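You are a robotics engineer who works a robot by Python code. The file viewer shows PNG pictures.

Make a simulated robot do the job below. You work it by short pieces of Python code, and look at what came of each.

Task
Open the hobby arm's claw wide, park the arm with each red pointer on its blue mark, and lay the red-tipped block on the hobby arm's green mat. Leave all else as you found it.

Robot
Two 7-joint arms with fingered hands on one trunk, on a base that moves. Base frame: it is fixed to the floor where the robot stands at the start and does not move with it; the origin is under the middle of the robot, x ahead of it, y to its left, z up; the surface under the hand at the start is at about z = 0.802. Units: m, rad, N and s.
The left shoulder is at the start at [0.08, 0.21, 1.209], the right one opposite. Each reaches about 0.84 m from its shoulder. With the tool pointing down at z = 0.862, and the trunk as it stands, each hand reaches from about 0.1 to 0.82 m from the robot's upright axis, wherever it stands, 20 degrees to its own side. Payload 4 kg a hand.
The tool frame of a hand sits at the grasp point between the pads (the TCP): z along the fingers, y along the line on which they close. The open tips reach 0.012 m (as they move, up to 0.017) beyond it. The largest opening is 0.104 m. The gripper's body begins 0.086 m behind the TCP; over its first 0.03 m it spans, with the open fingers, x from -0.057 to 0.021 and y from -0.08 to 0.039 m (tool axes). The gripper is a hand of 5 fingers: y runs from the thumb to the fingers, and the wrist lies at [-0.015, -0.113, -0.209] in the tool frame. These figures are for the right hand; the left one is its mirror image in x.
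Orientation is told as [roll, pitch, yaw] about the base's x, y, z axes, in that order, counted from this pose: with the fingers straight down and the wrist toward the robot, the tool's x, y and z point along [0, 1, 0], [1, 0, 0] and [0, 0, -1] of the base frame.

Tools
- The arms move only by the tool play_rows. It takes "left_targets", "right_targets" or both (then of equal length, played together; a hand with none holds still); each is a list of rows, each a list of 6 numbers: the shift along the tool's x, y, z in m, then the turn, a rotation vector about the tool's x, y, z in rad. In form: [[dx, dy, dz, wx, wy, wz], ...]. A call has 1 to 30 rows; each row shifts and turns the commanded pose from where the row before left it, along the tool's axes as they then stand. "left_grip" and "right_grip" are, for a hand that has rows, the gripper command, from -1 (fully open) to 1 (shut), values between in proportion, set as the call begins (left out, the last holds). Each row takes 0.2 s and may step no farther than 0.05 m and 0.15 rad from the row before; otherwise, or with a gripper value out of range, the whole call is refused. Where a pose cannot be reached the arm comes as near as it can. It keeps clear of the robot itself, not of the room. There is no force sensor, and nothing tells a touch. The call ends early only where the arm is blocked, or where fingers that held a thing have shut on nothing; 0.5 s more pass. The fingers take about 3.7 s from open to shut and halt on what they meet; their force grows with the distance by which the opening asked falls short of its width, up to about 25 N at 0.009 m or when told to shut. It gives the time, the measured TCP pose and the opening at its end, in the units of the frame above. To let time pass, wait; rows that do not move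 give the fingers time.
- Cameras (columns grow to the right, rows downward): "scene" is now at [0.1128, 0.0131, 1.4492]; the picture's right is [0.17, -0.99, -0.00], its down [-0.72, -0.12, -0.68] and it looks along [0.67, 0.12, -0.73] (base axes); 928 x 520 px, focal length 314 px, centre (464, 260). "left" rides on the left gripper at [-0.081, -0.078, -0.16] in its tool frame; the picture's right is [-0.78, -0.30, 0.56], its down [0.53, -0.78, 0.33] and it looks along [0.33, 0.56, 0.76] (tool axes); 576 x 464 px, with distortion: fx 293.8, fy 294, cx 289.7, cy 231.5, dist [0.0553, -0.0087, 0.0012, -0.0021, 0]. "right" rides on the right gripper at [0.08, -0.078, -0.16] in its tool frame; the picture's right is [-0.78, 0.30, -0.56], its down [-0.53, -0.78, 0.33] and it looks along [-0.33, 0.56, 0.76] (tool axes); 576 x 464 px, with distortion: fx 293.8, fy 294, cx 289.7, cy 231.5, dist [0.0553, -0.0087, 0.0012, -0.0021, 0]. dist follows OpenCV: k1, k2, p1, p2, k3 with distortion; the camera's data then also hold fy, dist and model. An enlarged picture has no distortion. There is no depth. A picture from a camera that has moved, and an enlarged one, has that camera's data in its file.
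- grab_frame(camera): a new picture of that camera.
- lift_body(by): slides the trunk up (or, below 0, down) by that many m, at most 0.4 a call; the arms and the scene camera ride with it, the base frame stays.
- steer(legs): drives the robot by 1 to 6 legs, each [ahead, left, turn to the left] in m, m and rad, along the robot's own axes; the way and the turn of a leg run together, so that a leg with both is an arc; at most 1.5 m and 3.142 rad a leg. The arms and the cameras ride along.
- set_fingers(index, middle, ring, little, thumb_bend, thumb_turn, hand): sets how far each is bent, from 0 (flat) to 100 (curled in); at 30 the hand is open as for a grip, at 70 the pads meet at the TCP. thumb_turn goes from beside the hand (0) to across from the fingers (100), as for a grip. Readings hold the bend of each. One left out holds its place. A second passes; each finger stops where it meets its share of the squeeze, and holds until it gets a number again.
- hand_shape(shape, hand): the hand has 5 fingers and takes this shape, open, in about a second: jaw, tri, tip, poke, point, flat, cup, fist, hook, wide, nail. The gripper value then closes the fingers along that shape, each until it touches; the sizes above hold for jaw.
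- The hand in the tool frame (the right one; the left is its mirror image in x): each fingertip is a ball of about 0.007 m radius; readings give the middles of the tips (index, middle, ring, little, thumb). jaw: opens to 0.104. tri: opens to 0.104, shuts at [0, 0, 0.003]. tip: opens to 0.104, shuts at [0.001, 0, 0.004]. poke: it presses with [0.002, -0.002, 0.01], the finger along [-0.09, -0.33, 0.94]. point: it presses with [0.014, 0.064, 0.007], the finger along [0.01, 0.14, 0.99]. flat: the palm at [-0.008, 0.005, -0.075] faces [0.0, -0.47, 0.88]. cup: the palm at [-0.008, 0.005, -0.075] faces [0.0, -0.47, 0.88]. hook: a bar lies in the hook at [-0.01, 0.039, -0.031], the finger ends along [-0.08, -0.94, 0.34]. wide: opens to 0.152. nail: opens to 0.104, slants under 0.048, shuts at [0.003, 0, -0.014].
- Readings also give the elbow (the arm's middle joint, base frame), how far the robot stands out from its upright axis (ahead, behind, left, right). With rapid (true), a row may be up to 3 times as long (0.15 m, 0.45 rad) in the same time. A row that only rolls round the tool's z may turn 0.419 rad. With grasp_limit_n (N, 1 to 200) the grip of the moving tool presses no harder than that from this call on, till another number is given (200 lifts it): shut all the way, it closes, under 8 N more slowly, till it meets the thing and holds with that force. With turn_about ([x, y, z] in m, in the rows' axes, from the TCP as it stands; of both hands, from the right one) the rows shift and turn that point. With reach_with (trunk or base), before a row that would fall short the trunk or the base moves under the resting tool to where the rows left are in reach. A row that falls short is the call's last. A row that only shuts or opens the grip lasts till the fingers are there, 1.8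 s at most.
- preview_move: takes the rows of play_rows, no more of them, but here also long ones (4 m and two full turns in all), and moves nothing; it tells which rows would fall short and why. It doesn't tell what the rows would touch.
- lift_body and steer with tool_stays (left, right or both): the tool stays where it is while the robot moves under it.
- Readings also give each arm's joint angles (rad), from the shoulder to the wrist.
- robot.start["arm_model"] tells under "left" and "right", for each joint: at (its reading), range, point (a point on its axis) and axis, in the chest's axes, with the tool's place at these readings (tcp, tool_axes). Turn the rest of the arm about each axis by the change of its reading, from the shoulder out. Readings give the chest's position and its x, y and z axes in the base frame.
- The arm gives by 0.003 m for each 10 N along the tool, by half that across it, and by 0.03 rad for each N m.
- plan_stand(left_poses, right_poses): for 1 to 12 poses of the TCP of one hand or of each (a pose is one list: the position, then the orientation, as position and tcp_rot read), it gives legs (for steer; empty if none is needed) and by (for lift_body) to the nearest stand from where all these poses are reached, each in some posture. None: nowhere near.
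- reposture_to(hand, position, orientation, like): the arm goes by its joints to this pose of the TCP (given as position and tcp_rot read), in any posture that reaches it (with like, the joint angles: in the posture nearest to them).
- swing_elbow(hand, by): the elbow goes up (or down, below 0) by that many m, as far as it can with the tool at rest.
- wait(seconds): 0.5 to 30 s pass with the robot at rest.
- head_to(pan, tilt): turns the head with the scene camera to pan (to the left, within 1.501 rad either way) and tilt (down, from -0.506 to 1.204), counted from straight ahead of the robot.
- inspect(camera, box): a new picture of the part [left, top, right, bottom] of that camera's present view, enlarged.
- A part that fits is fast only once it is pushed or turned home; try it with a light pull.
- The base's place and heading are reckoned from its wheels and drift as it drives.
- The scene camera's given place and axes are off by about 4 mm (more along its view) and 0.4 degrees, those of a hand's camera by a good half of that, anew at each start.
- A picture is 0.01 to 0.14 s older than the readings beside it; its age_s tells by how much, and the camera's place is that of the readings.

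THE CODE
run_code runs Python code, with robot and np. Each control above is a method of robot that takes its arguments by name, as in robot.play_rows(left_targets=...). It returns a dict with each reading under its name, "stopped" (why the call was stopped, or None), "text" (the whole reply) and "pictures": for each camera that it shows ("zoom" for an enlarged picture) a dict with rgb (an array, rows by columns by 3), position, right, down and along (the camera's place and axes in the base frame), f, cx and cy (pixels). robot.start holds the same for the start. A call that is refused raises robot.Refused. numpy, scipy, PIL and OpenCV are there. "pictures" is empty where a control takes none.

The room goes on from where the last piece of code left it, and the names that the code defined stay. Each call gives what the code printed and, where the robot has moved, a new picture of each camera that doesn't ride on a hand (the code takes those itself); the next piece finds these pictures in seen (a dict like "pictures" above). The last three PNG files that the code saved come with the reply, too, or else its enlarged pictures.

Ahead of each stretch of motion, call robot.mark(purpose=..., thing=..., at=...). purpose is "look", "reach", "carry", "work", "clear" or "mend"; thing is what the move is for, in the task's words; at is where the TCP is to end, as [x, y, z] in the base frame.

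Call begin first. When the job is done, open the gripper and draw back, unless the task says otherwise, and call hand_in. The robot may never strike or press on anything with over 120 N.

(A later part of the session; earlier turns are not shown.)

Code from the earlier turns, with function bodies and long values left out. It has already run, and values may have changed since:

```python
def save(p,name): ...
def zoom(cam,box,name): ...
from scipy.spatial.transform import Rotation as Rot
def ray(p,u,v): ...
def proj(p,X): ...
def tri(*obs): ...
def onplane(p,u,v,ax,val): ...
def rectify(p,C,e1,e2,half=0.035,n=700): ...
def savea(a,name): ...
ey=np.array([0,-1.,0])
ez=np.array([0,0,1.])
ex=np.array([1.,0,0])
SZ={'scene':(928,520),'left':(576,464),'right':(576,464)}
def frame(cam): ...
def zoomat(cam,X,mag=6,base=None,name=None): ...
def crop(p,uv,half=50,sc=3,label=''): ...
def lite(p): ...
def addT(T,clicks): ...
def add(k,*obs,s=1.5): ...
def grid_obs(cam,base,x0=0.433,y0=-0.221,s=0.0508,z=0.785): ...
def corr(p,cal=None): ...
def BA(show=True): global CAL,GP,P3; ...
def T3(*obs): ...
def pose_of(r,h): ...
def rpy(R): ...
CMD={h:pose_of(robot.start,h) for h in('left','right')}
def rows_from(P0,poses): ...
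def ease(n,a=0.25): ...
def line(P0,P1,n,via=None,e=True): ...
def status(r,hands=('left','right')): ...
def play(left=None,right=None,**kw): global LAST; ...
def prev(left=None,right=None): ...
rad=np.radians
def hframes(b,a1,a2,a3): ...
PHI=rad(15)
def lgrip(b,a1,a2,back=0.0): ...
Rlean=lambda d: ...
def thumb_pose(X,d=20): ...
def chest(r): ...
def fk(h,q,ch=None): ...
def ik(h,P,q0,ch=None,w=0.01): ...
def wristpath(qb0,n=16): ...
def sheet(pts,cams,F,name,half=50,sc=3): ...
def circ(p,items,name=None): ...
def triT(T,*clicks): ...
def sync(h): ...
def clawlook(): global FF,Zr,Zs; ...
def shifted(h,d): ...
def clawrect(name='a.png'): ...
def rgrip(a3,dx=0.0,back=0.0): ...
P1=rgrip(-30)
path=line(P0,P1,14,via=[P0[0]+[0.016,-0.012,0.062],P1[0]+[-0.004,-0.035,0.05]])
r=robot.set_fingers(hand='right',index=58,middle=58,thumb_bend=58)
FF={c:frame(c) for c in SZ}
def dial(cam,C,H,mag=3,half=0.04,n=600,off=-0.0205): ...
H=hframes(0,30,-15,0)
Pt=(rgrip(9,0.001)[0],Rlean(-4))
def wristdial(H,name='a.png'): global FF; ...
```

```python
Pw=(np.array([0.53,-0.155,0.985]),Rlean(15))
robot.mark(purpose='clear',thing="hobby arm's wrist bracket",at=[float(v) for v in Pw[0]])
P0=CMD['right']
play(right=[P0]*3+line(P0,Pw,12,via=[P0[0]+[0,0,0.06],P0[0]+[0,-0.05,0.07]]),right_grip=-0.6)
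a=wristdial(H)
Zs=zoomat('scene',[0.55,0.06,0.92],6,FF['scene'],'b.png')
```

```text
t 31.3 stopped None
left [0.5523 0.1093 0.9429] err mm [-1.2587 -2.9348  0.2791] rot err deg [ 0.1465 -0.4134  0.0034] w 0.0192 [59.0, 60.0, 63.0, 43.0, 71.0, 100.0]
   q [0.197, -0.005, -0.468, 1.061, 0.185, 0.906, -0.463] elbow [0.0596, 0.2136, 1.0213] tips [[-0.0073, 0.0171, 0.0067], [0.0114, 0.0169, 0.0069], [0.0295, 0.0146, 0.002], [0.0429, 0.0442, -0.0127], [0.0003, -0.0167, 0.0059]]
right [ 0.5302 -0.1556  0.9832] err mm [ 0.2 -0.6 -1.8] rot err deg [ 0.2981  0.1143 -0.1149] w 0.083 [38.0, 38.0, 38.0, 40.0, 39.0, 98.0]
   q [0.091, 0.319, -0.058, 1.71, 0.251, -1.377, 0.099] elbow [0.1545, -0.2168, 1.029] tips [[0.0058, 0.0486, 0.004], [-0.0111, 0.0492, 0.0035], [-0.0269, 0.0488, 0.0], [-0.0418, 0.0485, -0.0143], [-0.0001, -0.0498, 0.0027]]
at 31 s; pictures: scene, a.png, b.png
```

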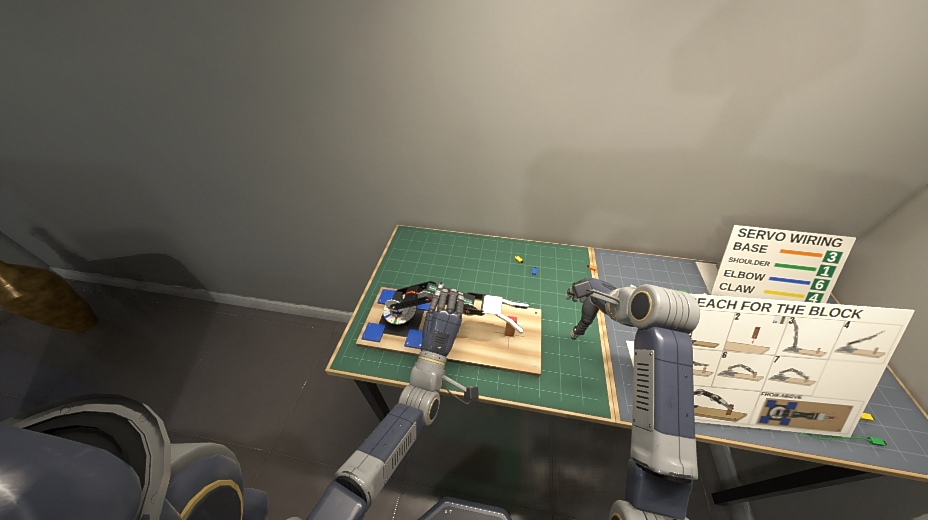

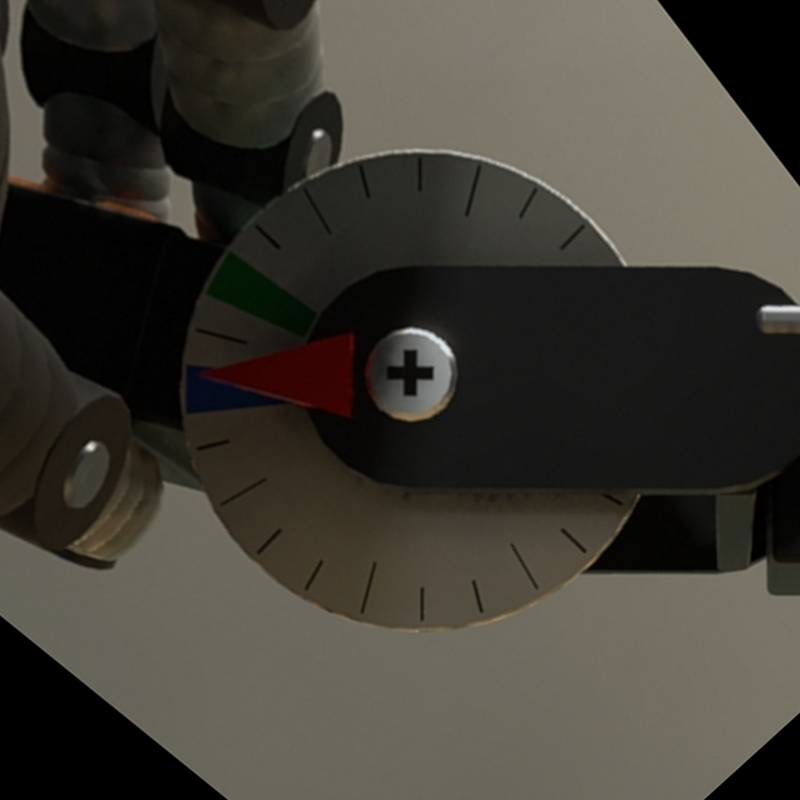

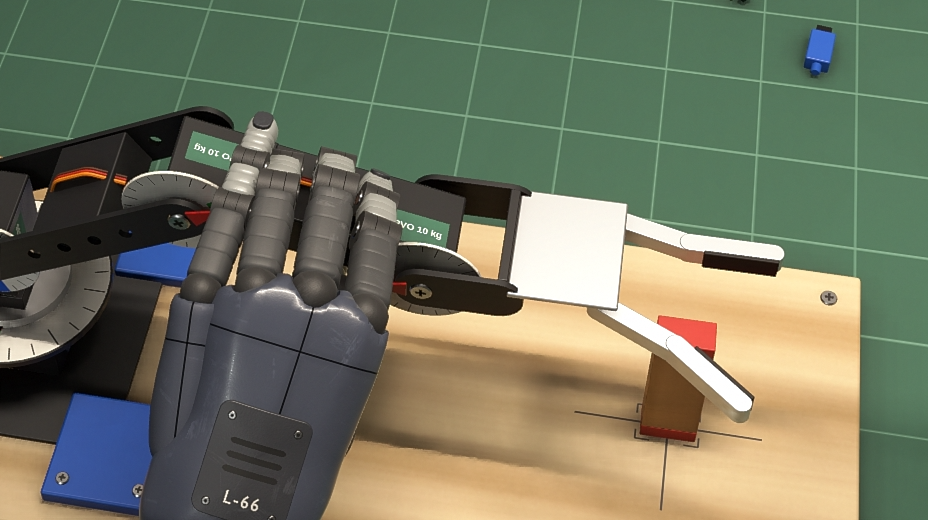

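```python
robot.mark(purpose='work',thing="hobby arm's elbow, pointer to its blue mark",at=[float(v) for v in lgrip(0,30,30)[0]])
play(left=[lgrip(0,30,-15+45*t) for t in ease(14)])
FF={c:frame(c) for c in SZ}
H=hframes(0,30,30,0)
def sideview(H,name='a.png',cams=('left','scene'),half=0.14,n=900):
    out=[]
    for c in cams:
        z=zoomat(c,H['E'],1 if c=='left' else 4,FF[c]) if c=='scene' else FF[c]
        a=rectify(corr(z),H['E']-0.026*H['X'],H['f'],ez,half=half,n=n)
        out.append((255*(a/255.)**0.65).astype('uint8'))
    savea(np.hstack(out),name)
sideview(H)
Zs=zoomat('scene',H['E'],5,FF['scene'],'b.png'); save(FF['left'],'c.png')
```

```text
t 34.6 stopped None
left [0.5528 0.1229 0.9944] err mm [0.1952 4.0822 6.3276] rot err deg [ 1.1648 -1.4954  0.7735] w 0.0193 [70.0, 64.0, 60.0, 43.0, 69.0, 100.0]
   q [0.133, -0.016, -0.524, 1.21, 0.698, 0.937, -0.164] elbow [0.0563, 0.2177, 1.0246] tips [[-0.0078, 0.0022, 0.0034], [0.0105, 0.013, 0.0058], [0.0283, 0.02, 0.0027], [0.0429, 0.0442, -0.0127], [0.0124, -0.0251, 0.0057]]
right [ 0.5297 -0.1528  0.9847] err mm [-0.3  2.2 -0.3] rot err deg [ 0.1835  0.1718 -0.0576] w 0.083 [38.0, 38.0, 38.0, 40.0, 39.0, 98.0]
   q [0.091, 0.323, -0.058, 1.709, 0.251, -1.379, 0.099] elbow [0.1555, -0.218, 1.0351] tips [[0.0058, 0.0486, 0.004], [-0.0111, 0.0492, 0.0035], [-0.0269, 0.0488, 0.0], [-0.0418, 0.0485, -0.0143], [-0.0001, -0.0498, 0.0027]]
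at 35 s; pictures: scene, a.png, b.png, c.png
```

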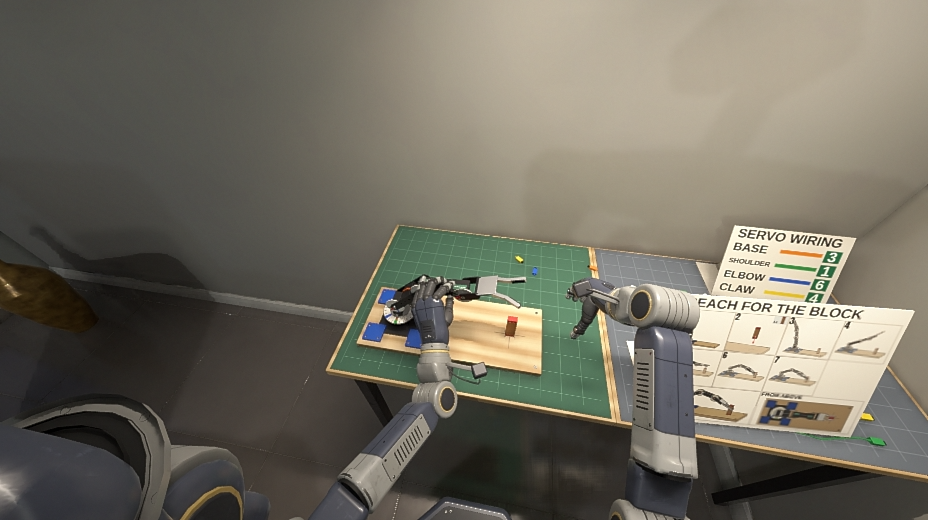

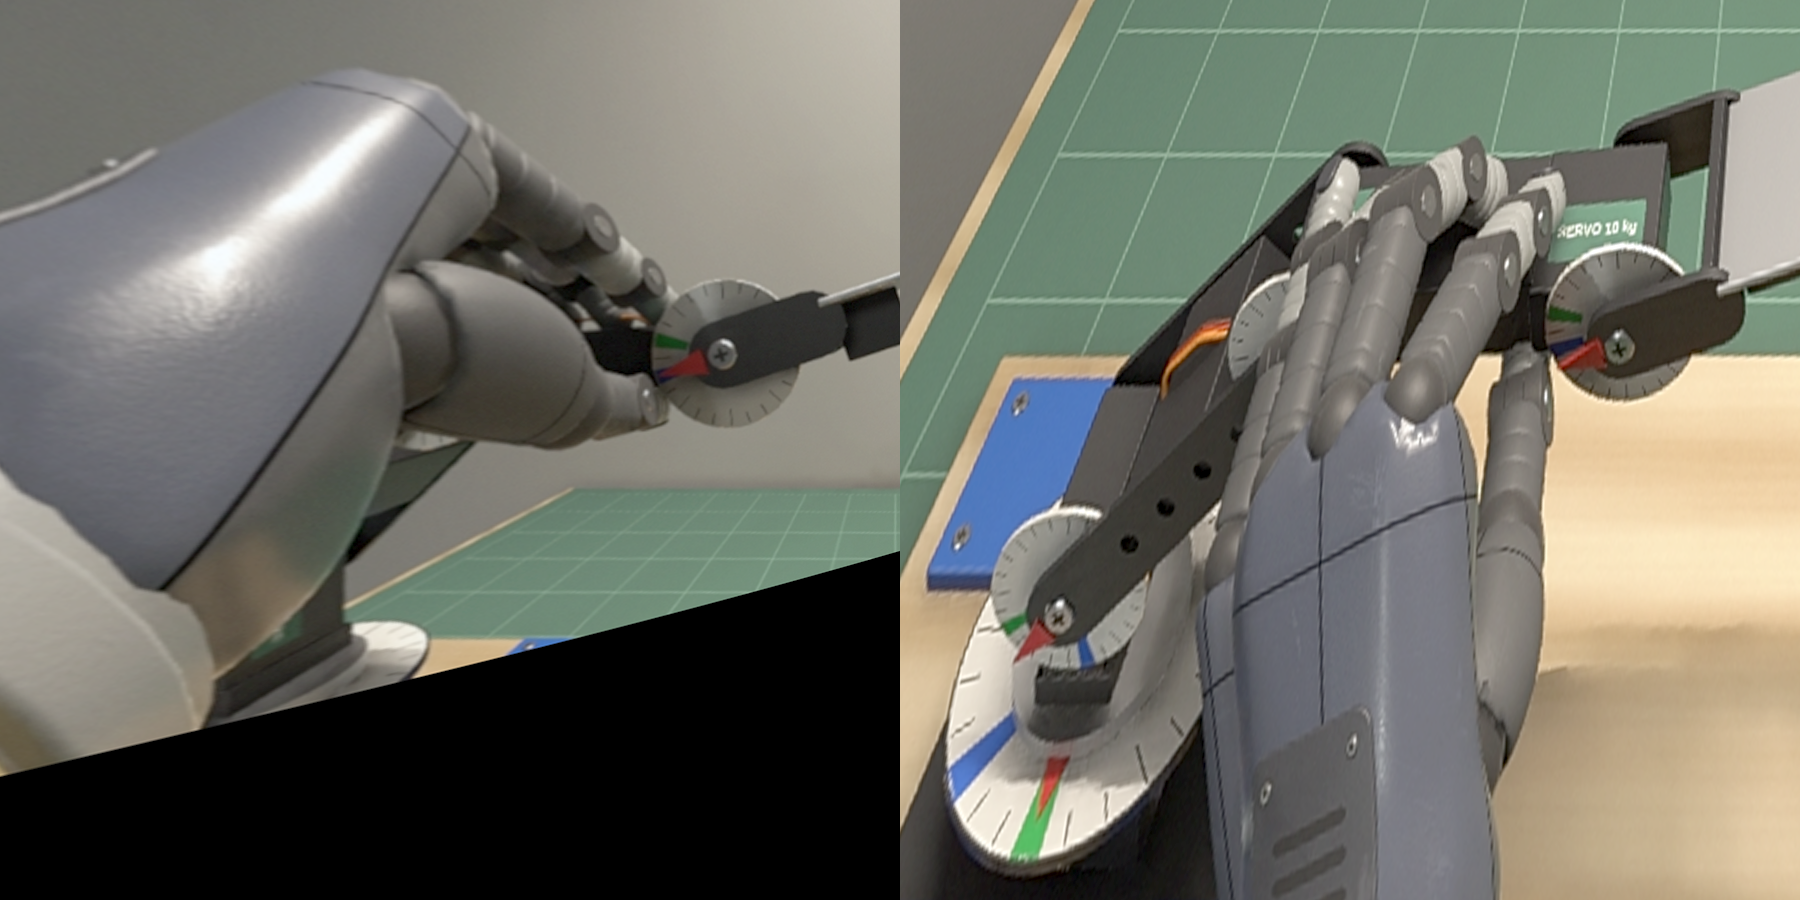

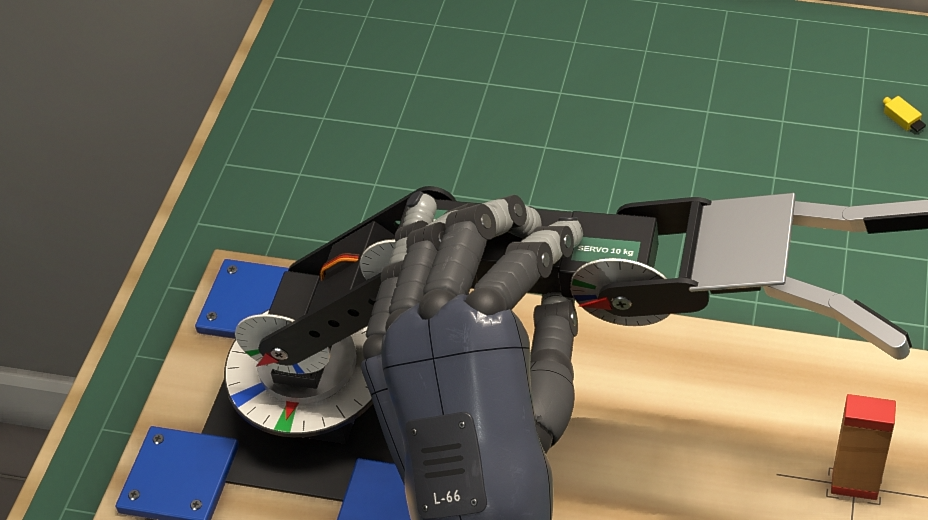

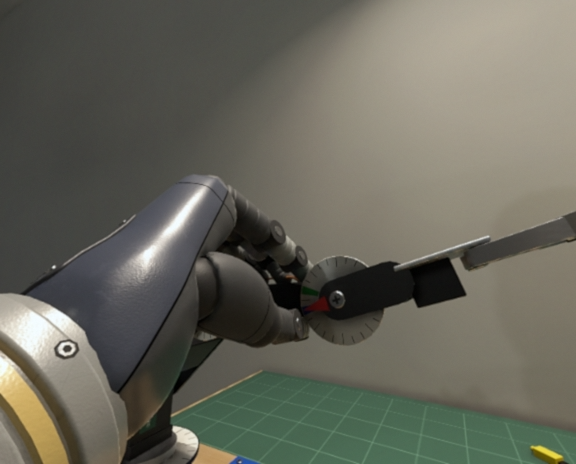

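```python
H=hframes(0,46,5,20)
def about(P,C,axis,deg):
    Q=Rot.from_rotvec(np.asarray(axis)*rad(deg)).as_matrix(); return C+Q@(P[0]-C),Q@P[1]
P0=CMD['left']
robot.mark(purpose='work',thing="hobby arm's elbow, pointer to its blue mark",at=[float(v) for v in about(P0,H['E'],-H['X'],41)[0]])
r=robot.set_fingers(hand='left',little=70); LAST=r; status(r,('left',))
play(left=[about(P0,H['E'],-H['X'],15*t) for t in ease(6)])
FF={c:frame(c) for c in SZ}
sideview(H)
Zs=zoomat('scene',H['E'],5,FF['scene'],'b.png')
```

```text
t 35.9 stopped None
left [0.5533 0.1224 0.9993] err mm [ 0.6952  3.5822 11.2276] rot err deg [ 1.7278 -1.6517  0.6772] w 0.0163 [66.0, 63.0, 60.0, 59.0, 68.0, 99.0]
   q [0.136, -0.017, -0.52, 1.227, 0.691, 0.922, -0.171] elbow [0.0559, 0.2178, 1.0233] tips [[-0.0088, 0.0071, 0.0048], [0.0113, 0.0145, 0.0061], [0.0299, 0.0184, 0.0036], [0.0413, 0.0211, -0.0081], [-0.0026, -0.0228, 0.0056]]
t 37.6 stopped None
left [0.5513 0.1292 1.0146] err mm [-1.3352  6.034   8.7827] rot err deg [ 1.5193 -1.0282  0.9255] w 0.0161 [65.0, 63.0, 60.0, 60.0, 69.0, 100.0]
   q [0.124, -0.031, -0.532, 1.318, 0.887, 0.892, -0.108] elbow [0.0509, 0.2181, 1.0234] tips [[-0.0072, 0.0073, 0.0053], [0.0121, 0.0141, 0.0063], [0.0299, 0.0184, 0.0036], [0.0418, 0.0191, -0.0094], [-0.0003, -0.0225, 0.0059]]
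right [ 0.531  -0.154   0.9841] err mm [ 1.   1.  -0.9] rot err deg [ 0.1835  0.1718 -0.0576] w 0.083 [38.0, 38.0, 38.0, 40.0, 39.0, 98.0]
   q [0.091, 0.323, -0.058, 1.707, 0.251, -1.377, 0.098] elbow [0.1555, -0.218, 1.0351] tips [[0.0058, 0.0486, 0.004], [-0.0111, 0.0492, 0.0035], [-0.0269, 0.0488, 0.0], [-0.0418, 0.0485, -0.0143], [-0.0001, -0.0498, 0.0027]]
at 38 s; pictures: scene, a.png, b.png
```

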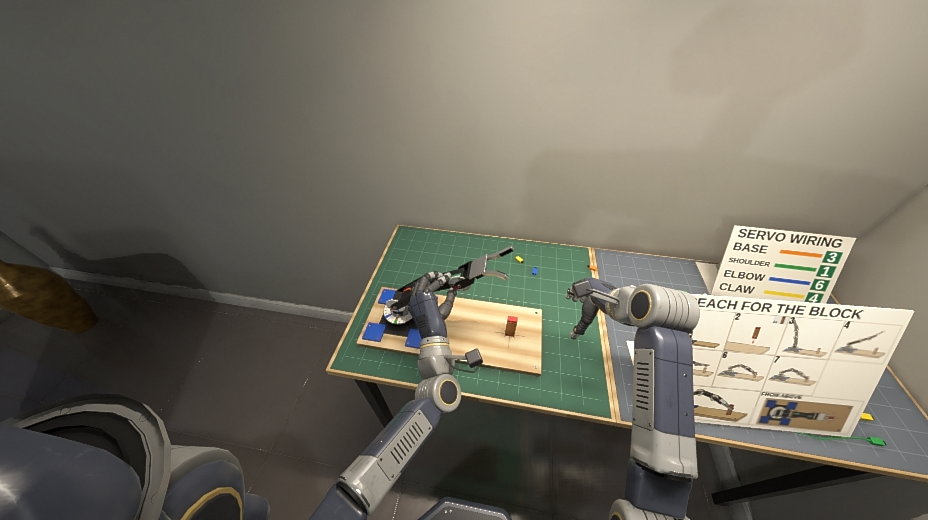

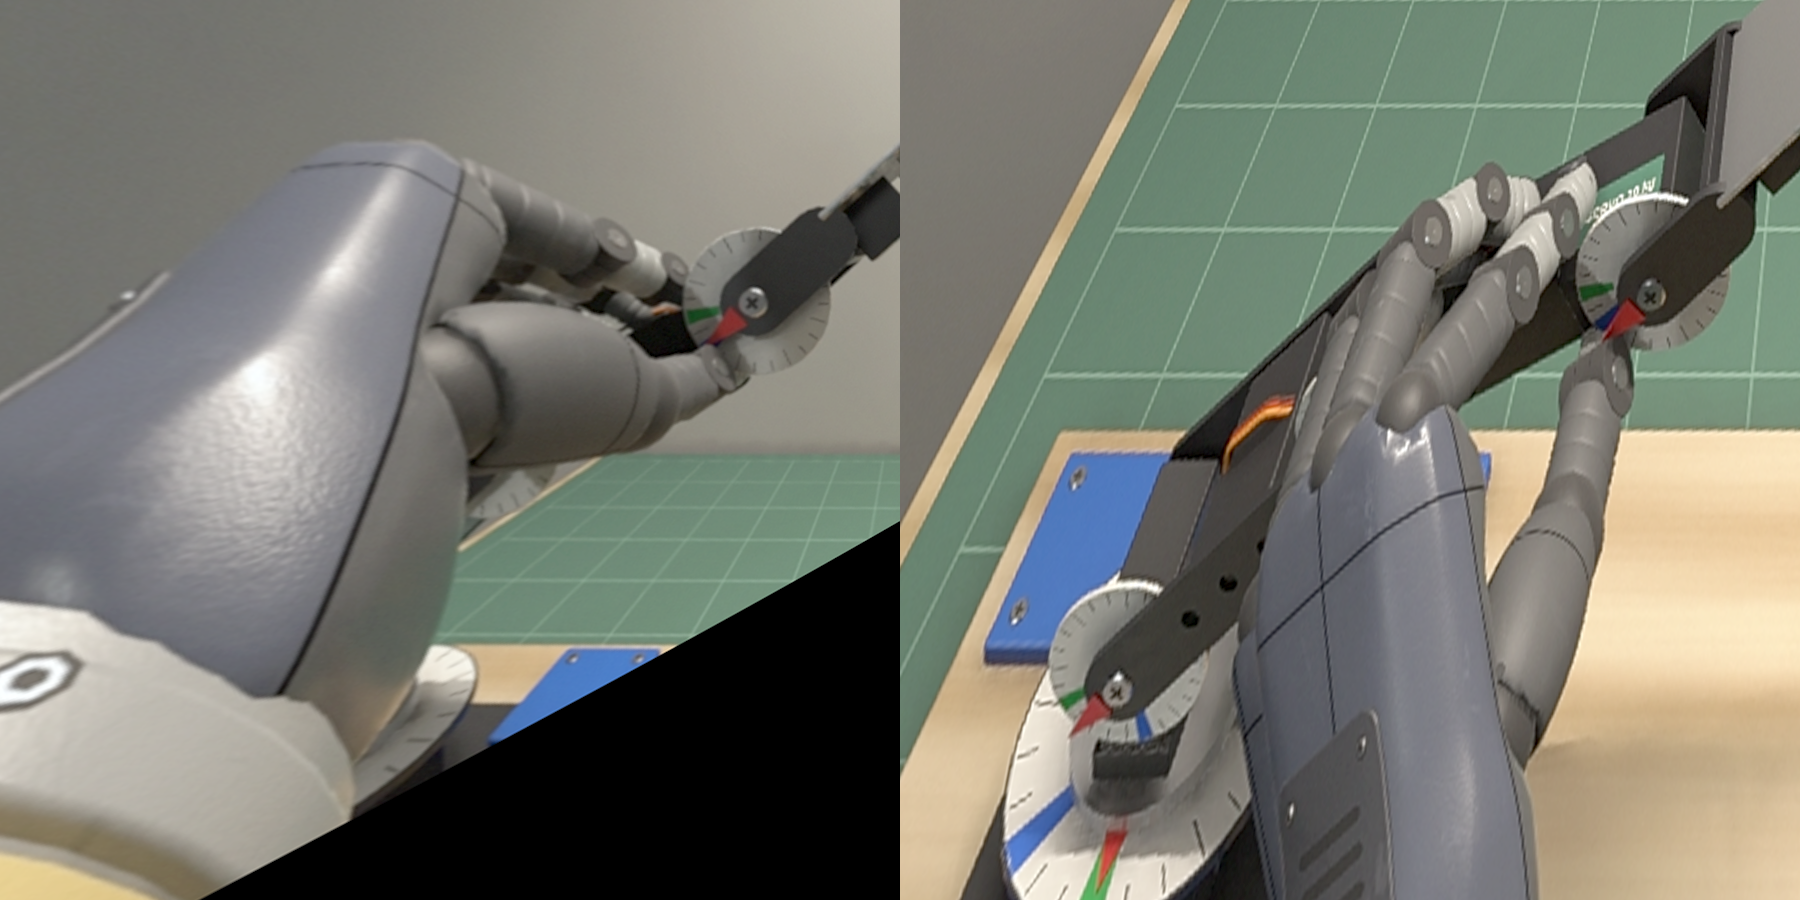

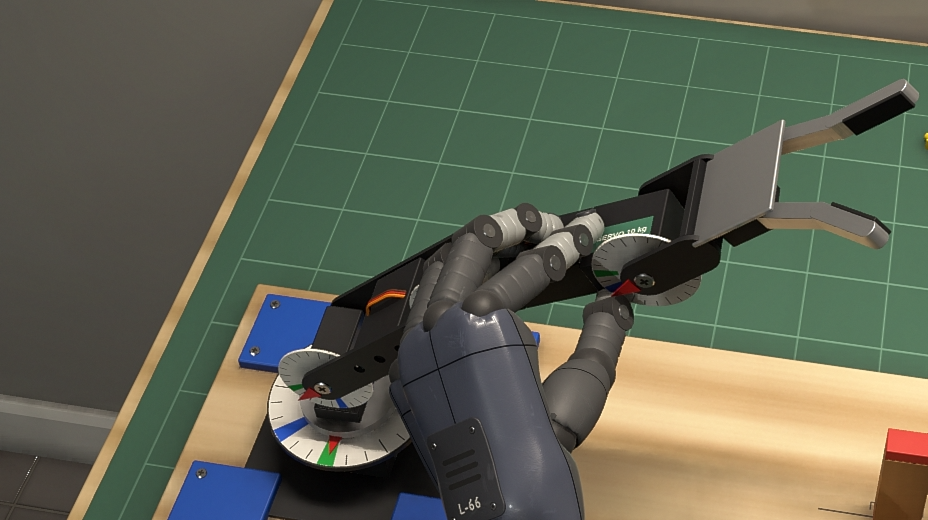

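```python
H=hframes(0,44.7,44.7,60); P0=CMD['left']
play(left=[about(P0,H['E'],-H['X'],16*t) for t in ease(6)])
FF={c:frame(c) for c in SZ}
def gam(a,g=0.65): return (255*(a/255.)**g).astype('uint8')
def dials(H,name='a.png'):
    zb=zoomat('scene',[0.5565,0.2613,0.862],6,FF['scene'])
    b=rectify(corr(zb),[0.5565,0.2613,0.8605],ey,ex,half=0.05,n=600)
    s=dial('scene',H['S']+0.02*H['u1'],H,6,half=0.05)
    savea(gam(np.hstack([b,s,dial('left',H['W'],H,2.5)])),name)
dials(H); sideview(H,'b.png')
```

```text
t 39.2 stopped None
left [0.5527 0.1395 1.0287] err mm [-0.0046  6.4145  6.4215] rot err deg [ 1.3502 -0.8107  1.1339] w 0.0168 [67.0, 63.0, 60.0, 59.0, 69.0, 100.0]
   q [0.122, -0.045, -0.536, 1.414, 1.086, 0.86, -0.035] elbow [0.0485, 0.2181, 1.0252] tips [[-0.0072, 0.0073, 0.0053], [0.0121, 0.0141, 0.0063], [0.0296, 0.0196, 0.0032], [0.0426, 0.02, -0.0083], [0.0026, -0.0226, 0.0063]]
right [ 0.531  -0.1543  0.9842] err mm [ 1.   0.7 -0.8] rot err deg [ 0.1834  0.1145 -0.0575] w 0.083 [38.0, 38.0, 38.0, 40.0, 39.0, 98.0]
   q [0.091, 0.323, -0.058, 1.707, 0.251, -1.377, 0.098] elbow [0.1555, -0.218, 1.0351] tips [[0.0058, 0.0486, 0.004], [-0.0111, 0.0492, 0.0035], [-0.0269, 0.0488, 0.0], [-0.0418, 0.0485, -0.0143], [-0.0001, -0.0498, 0.0027]]
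at 39 s; pictures: scene, a.png, b.png
```

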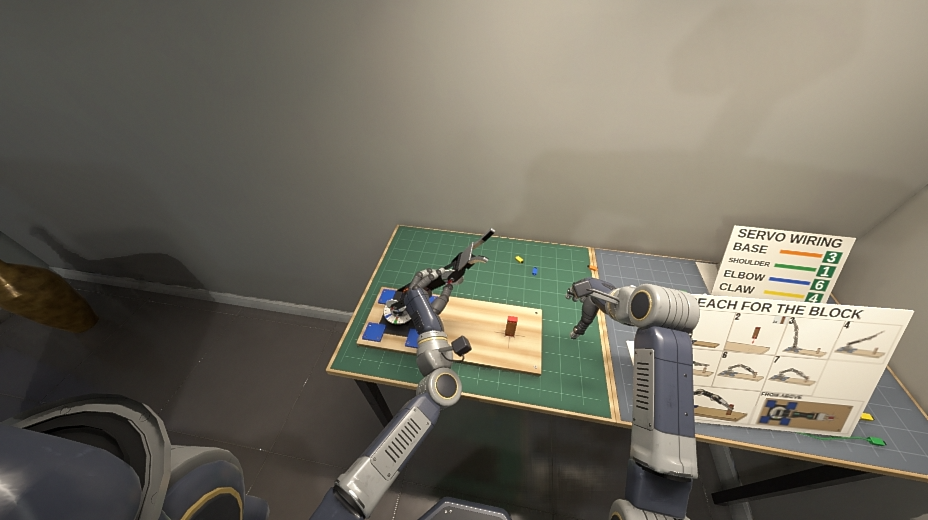

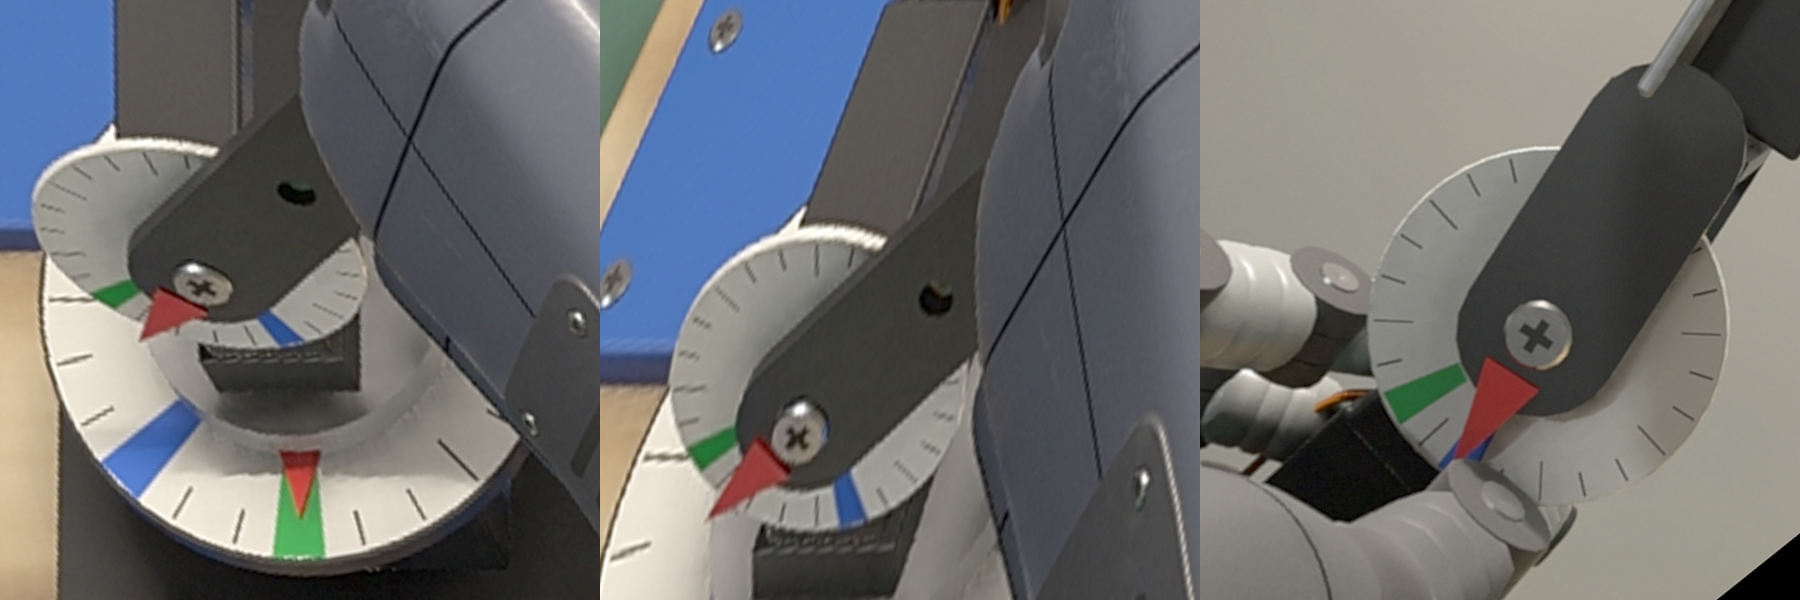

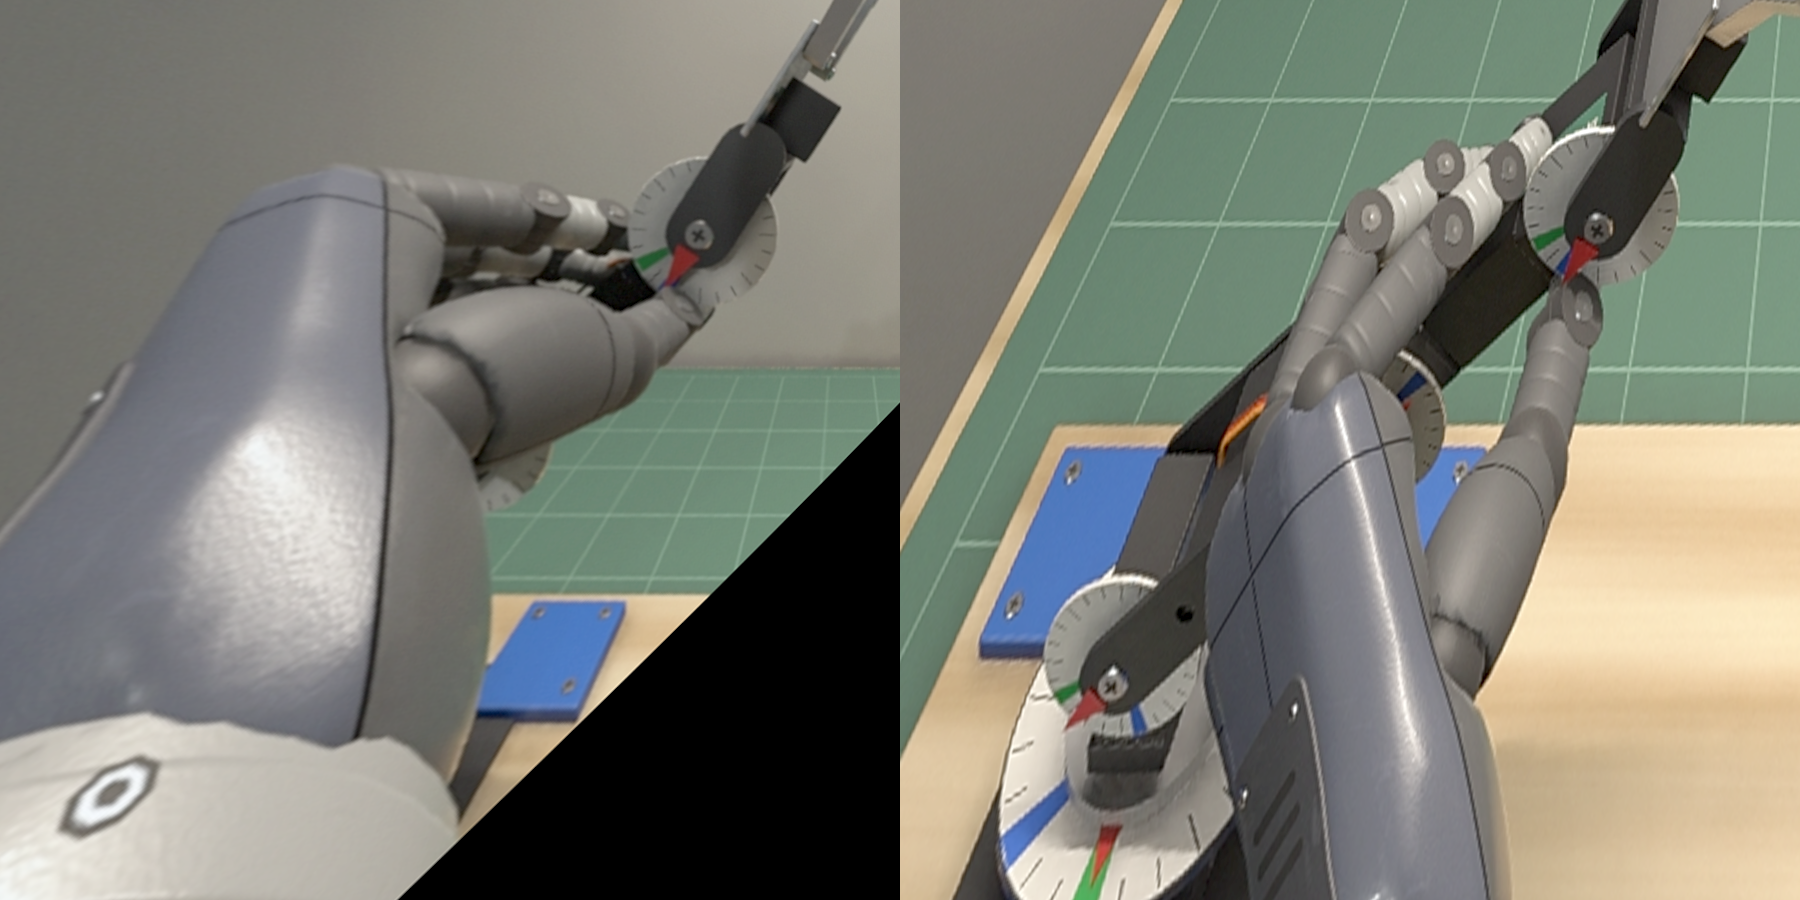

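```python
RG=0.1738
def lpose(b,a,lead,back=0.0,lat=-0.0029):
    H=hframes(b,a,a+lead,0)
    z=np.cos(PHI)*H['X']-np.sin(PHI)*H['n2']; y=np.sin(PHI)*H['X']+np.cos(PHI)*H['n2']
    return H['S']+RG*H['u1']+lat*H['X']-back*z, np.stack([-H['u2'],y,z],1)
P=lpose(0,42.5,18.5); print(P[0]-CMD['left'][0],np.degrees(Rot.from_matrix(P[1]@CMD['left'][1].T).as_rotvec()))
s=ease(16)
path=[lpose(-46*t,42.5+5*t*t,18.5-9.5*min(1,(i+1)/5)) for i,t in enumerate(s)]
txt=robot.preview_move(left_targets=rows_from(CMD['left'],path+[lpose(-45,65,9),lpose(-45,85,9),lpose(-45,107,9),lpose(-45,105,9,0.08)]))['text']; print(txt)
if txt.startswith('every row'):
    robot.mark(purpose='work',thing="hobby arm's base, pointer to its blue mark",at=[float(v) for v in path[-1][0]])
    play(left=path)
    FF={c:frame(c) for c in SZ}; H=hframes(-45,47.5,47.5,62.5)
    dials(H); sideview(H,'b.png'); Zs=zoomat('scene',H['E'],5,FF['scene'],'c.png')
```

```text
[-0.      0.0001  0.    ] [-0. -0.  0.]
every row is in reach
left fingertips at the last pose, as now bent (base frame): [[0.556, 0.364, 1.069], [0.556, 0.36, 1.048], [0.553, 0.36, 1.03], [0.545, 0.366, 1.017], [0.529, 0.347, 1.071]]
t 42.6 stopped None
left [0.4681 0.1836 1.034 ] err mm [-1.3681  1.1717  0.9612] rot err deg [ 0.0194 -0.3545  0.5974] w 0.0168 [65.0, 63.0, 62.0, 61.0, 69.0, 100.0]
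   q [-0.808, -0.367, 0.909, 1.532, -0.651, 0.777, 1.95] elbow [-0.0159, 0.2852, 1.0485] tips [[-0.0075, 0.0091, 0.0057], [0.0121, 0.0141, 0.0063], [0.029, 0.016, 0.0016], [0.0447, 0.0161, -0.0082], [0.0017, -0.0217, 0.0059]]
right [ 0.5309 -0.1546  0.984 ] err mm [ 0.9  0.4 -1. ] rot err deg [ 0.1835  0.1718 -0.0576] w 0.083 [38.0, 38.0, 38.0, 40.0, 39.0, 98.0]
   q [0.091, 0.321, -0.058, 1.705, 0.251, -1.374, 0.098] elbow [0.1594, -0.2181, 1.0341] tips [[0.0058, 0.0486, 0.004], [-0.0111, 0.0492, 0.0035], [-0.0269, 0.0488, 0.0], [-0.0418, 0.0485, -0.0143], [-0.0001, -0.0498, 0.0027]]
at 43 s; pictures: scene, a.png, b.png, c.png
```

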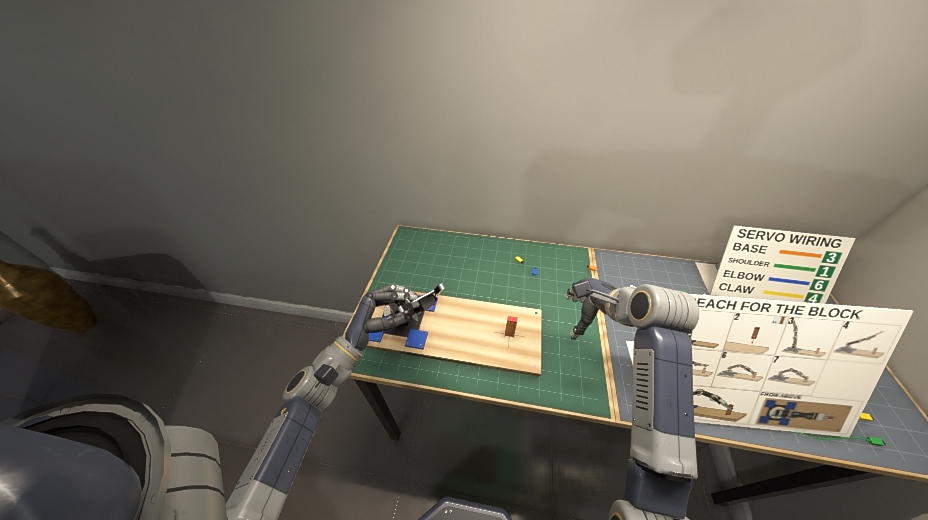

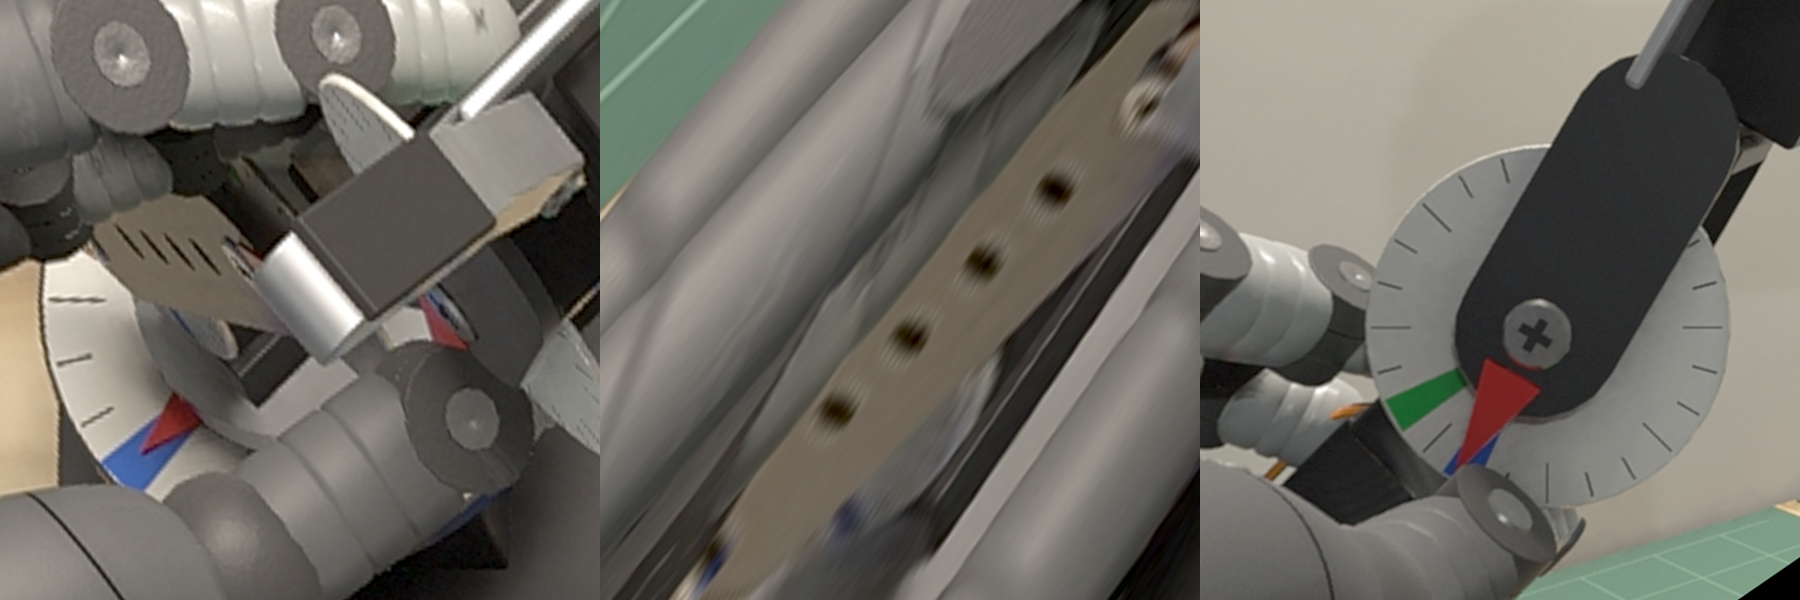

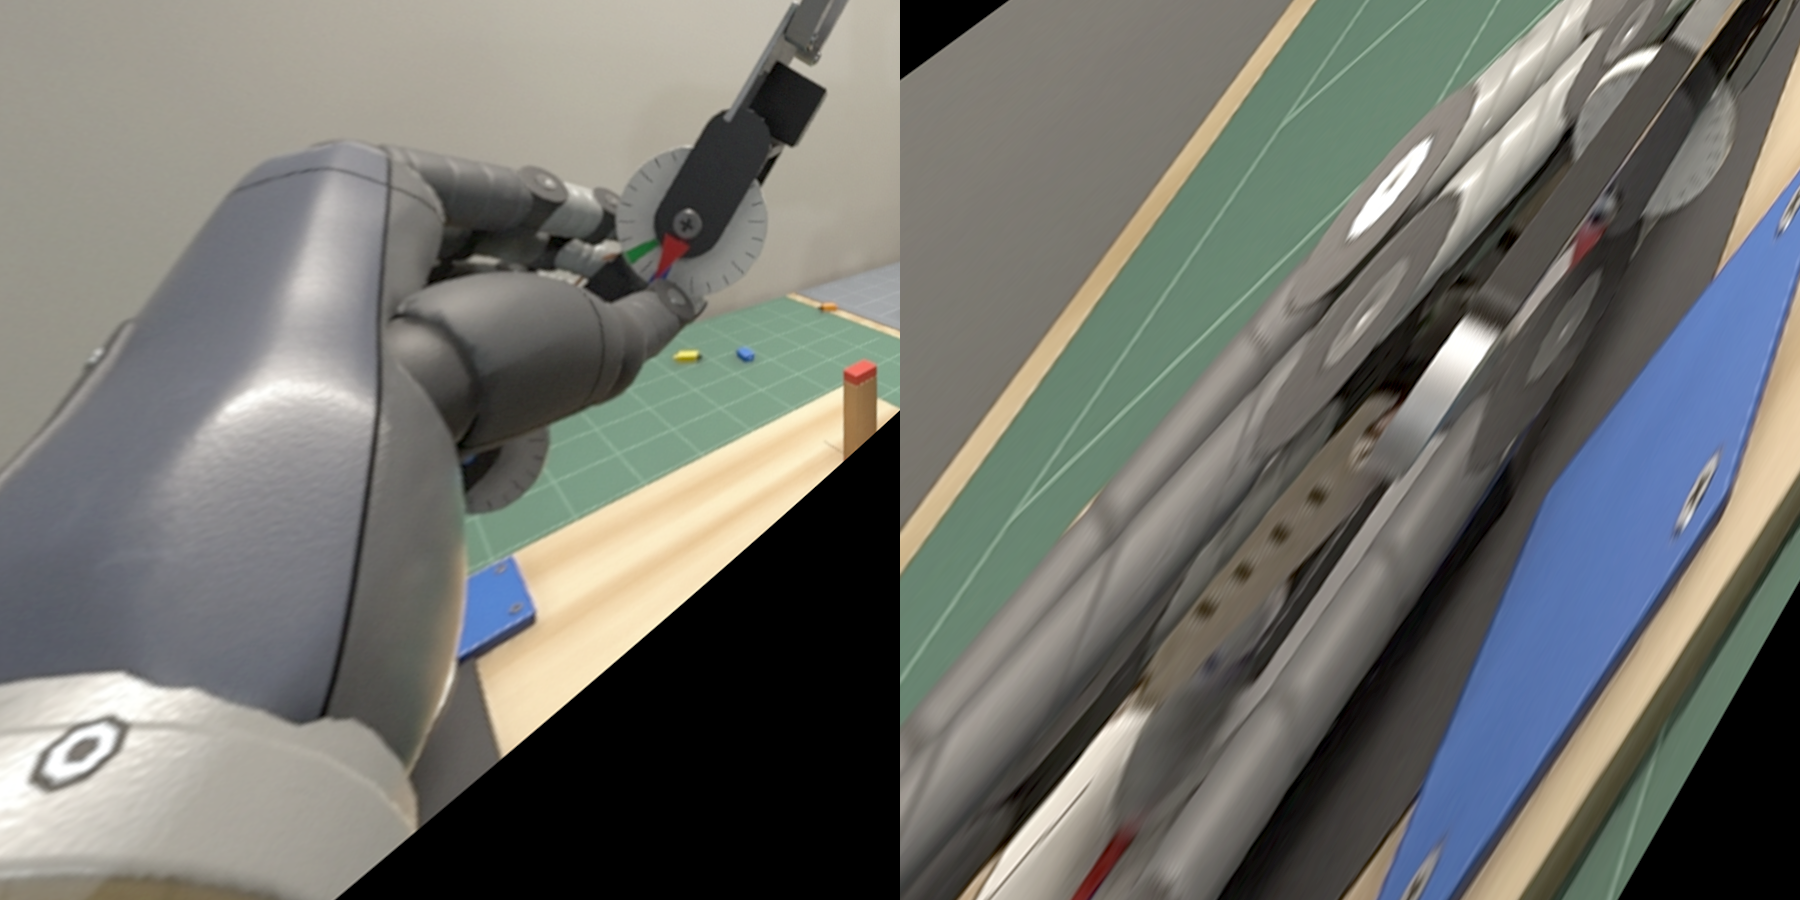

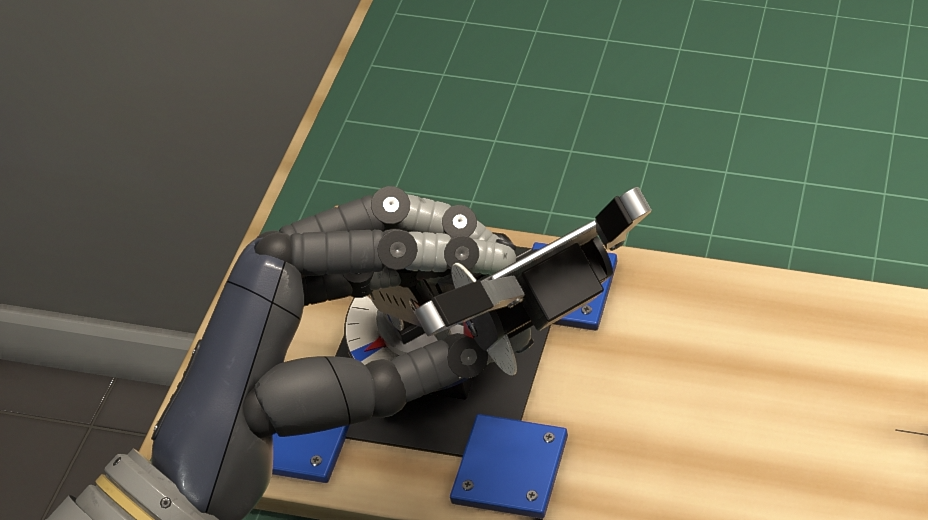

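```python
path=[lpose(-46+0.7*min(1,3*t),47.5+59*t,9) for t in ease(20)]
txt=robot.preview_move(left_targets=rows_from(CMD['left'],path+[lpose(-45,109,9),lpose(-45,107,9,0.08)]))['text']; print(txt)
if txt.startswith('every row'):
    robot.mark(purpose='work',thing="hobby arm's shoulder, pointer to its blue mark",at=[float(v) for v in path[-1][0]])
    play(left=path)
    FF={c:frame(c) for c in SZ}; H=hframes(-45,105,105,120)
    dials(H); sideview(H,'b.png'); Zs=zoomat('scene',H['E'],4,FF['scene'],'c.png')
```

```text
every row is in reach
left fingertips at the last pose, as now bent (base frame): [[0.561, 0.368, 1.066], [0.559, 0.364, 1.046], [0.553, 0.363, 1.03], [0.543, 0.367, 1.014], [0.533, 0.352, 1.07]]
t 46.9 stopped None
left [0.5909 0.299  1.0746] err mm [1.0968 1.15   3.0571] rot err deg [-0.0789 -0.2275  0.2188] w 0.0162 [65.0, 64.0, 63.0, 61.0, 70.0, 100.0]
   q [-1.726, -1.03, 1.311, 1.356, -0.059, 0.377, 3.026] elbow [0.101, 0.4715, 1.1756] tips [[-0.0068, 0.0076, 0.0068], [0.0132, 0.0127, 0.006], [0.0291, 0.0147, 0.0026], [0.0446, 0.0153, -0.0082], [0.0026, -0.021, 0.0054]]
right [ 0.5307 -0.1548  0.9838] err mm [ 0.7  0.2 -1.2] rot err deg [ 0.1836  0.1717 -0.1149] w 0.083 [38.0, 38.0, 38.0, 40.0, 39.0, 98.0]
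   q [0.091, 0.319, -0.058, 1.71, 0.251, -1.377, 0.098] elbow [0.1594, -0.2181, 1.0341] tips [[0.0058, 0.0486, 0.004], [-0.0111, 0.0492, 0.0035], [-0.0269, 0.0488, 0.0], [-0.0418, 0.0485, -0.0143], [-0.0001, -0.0498, 0.0027]]
at 47 s; pictures: scene, a.png, b.png, c.png
```

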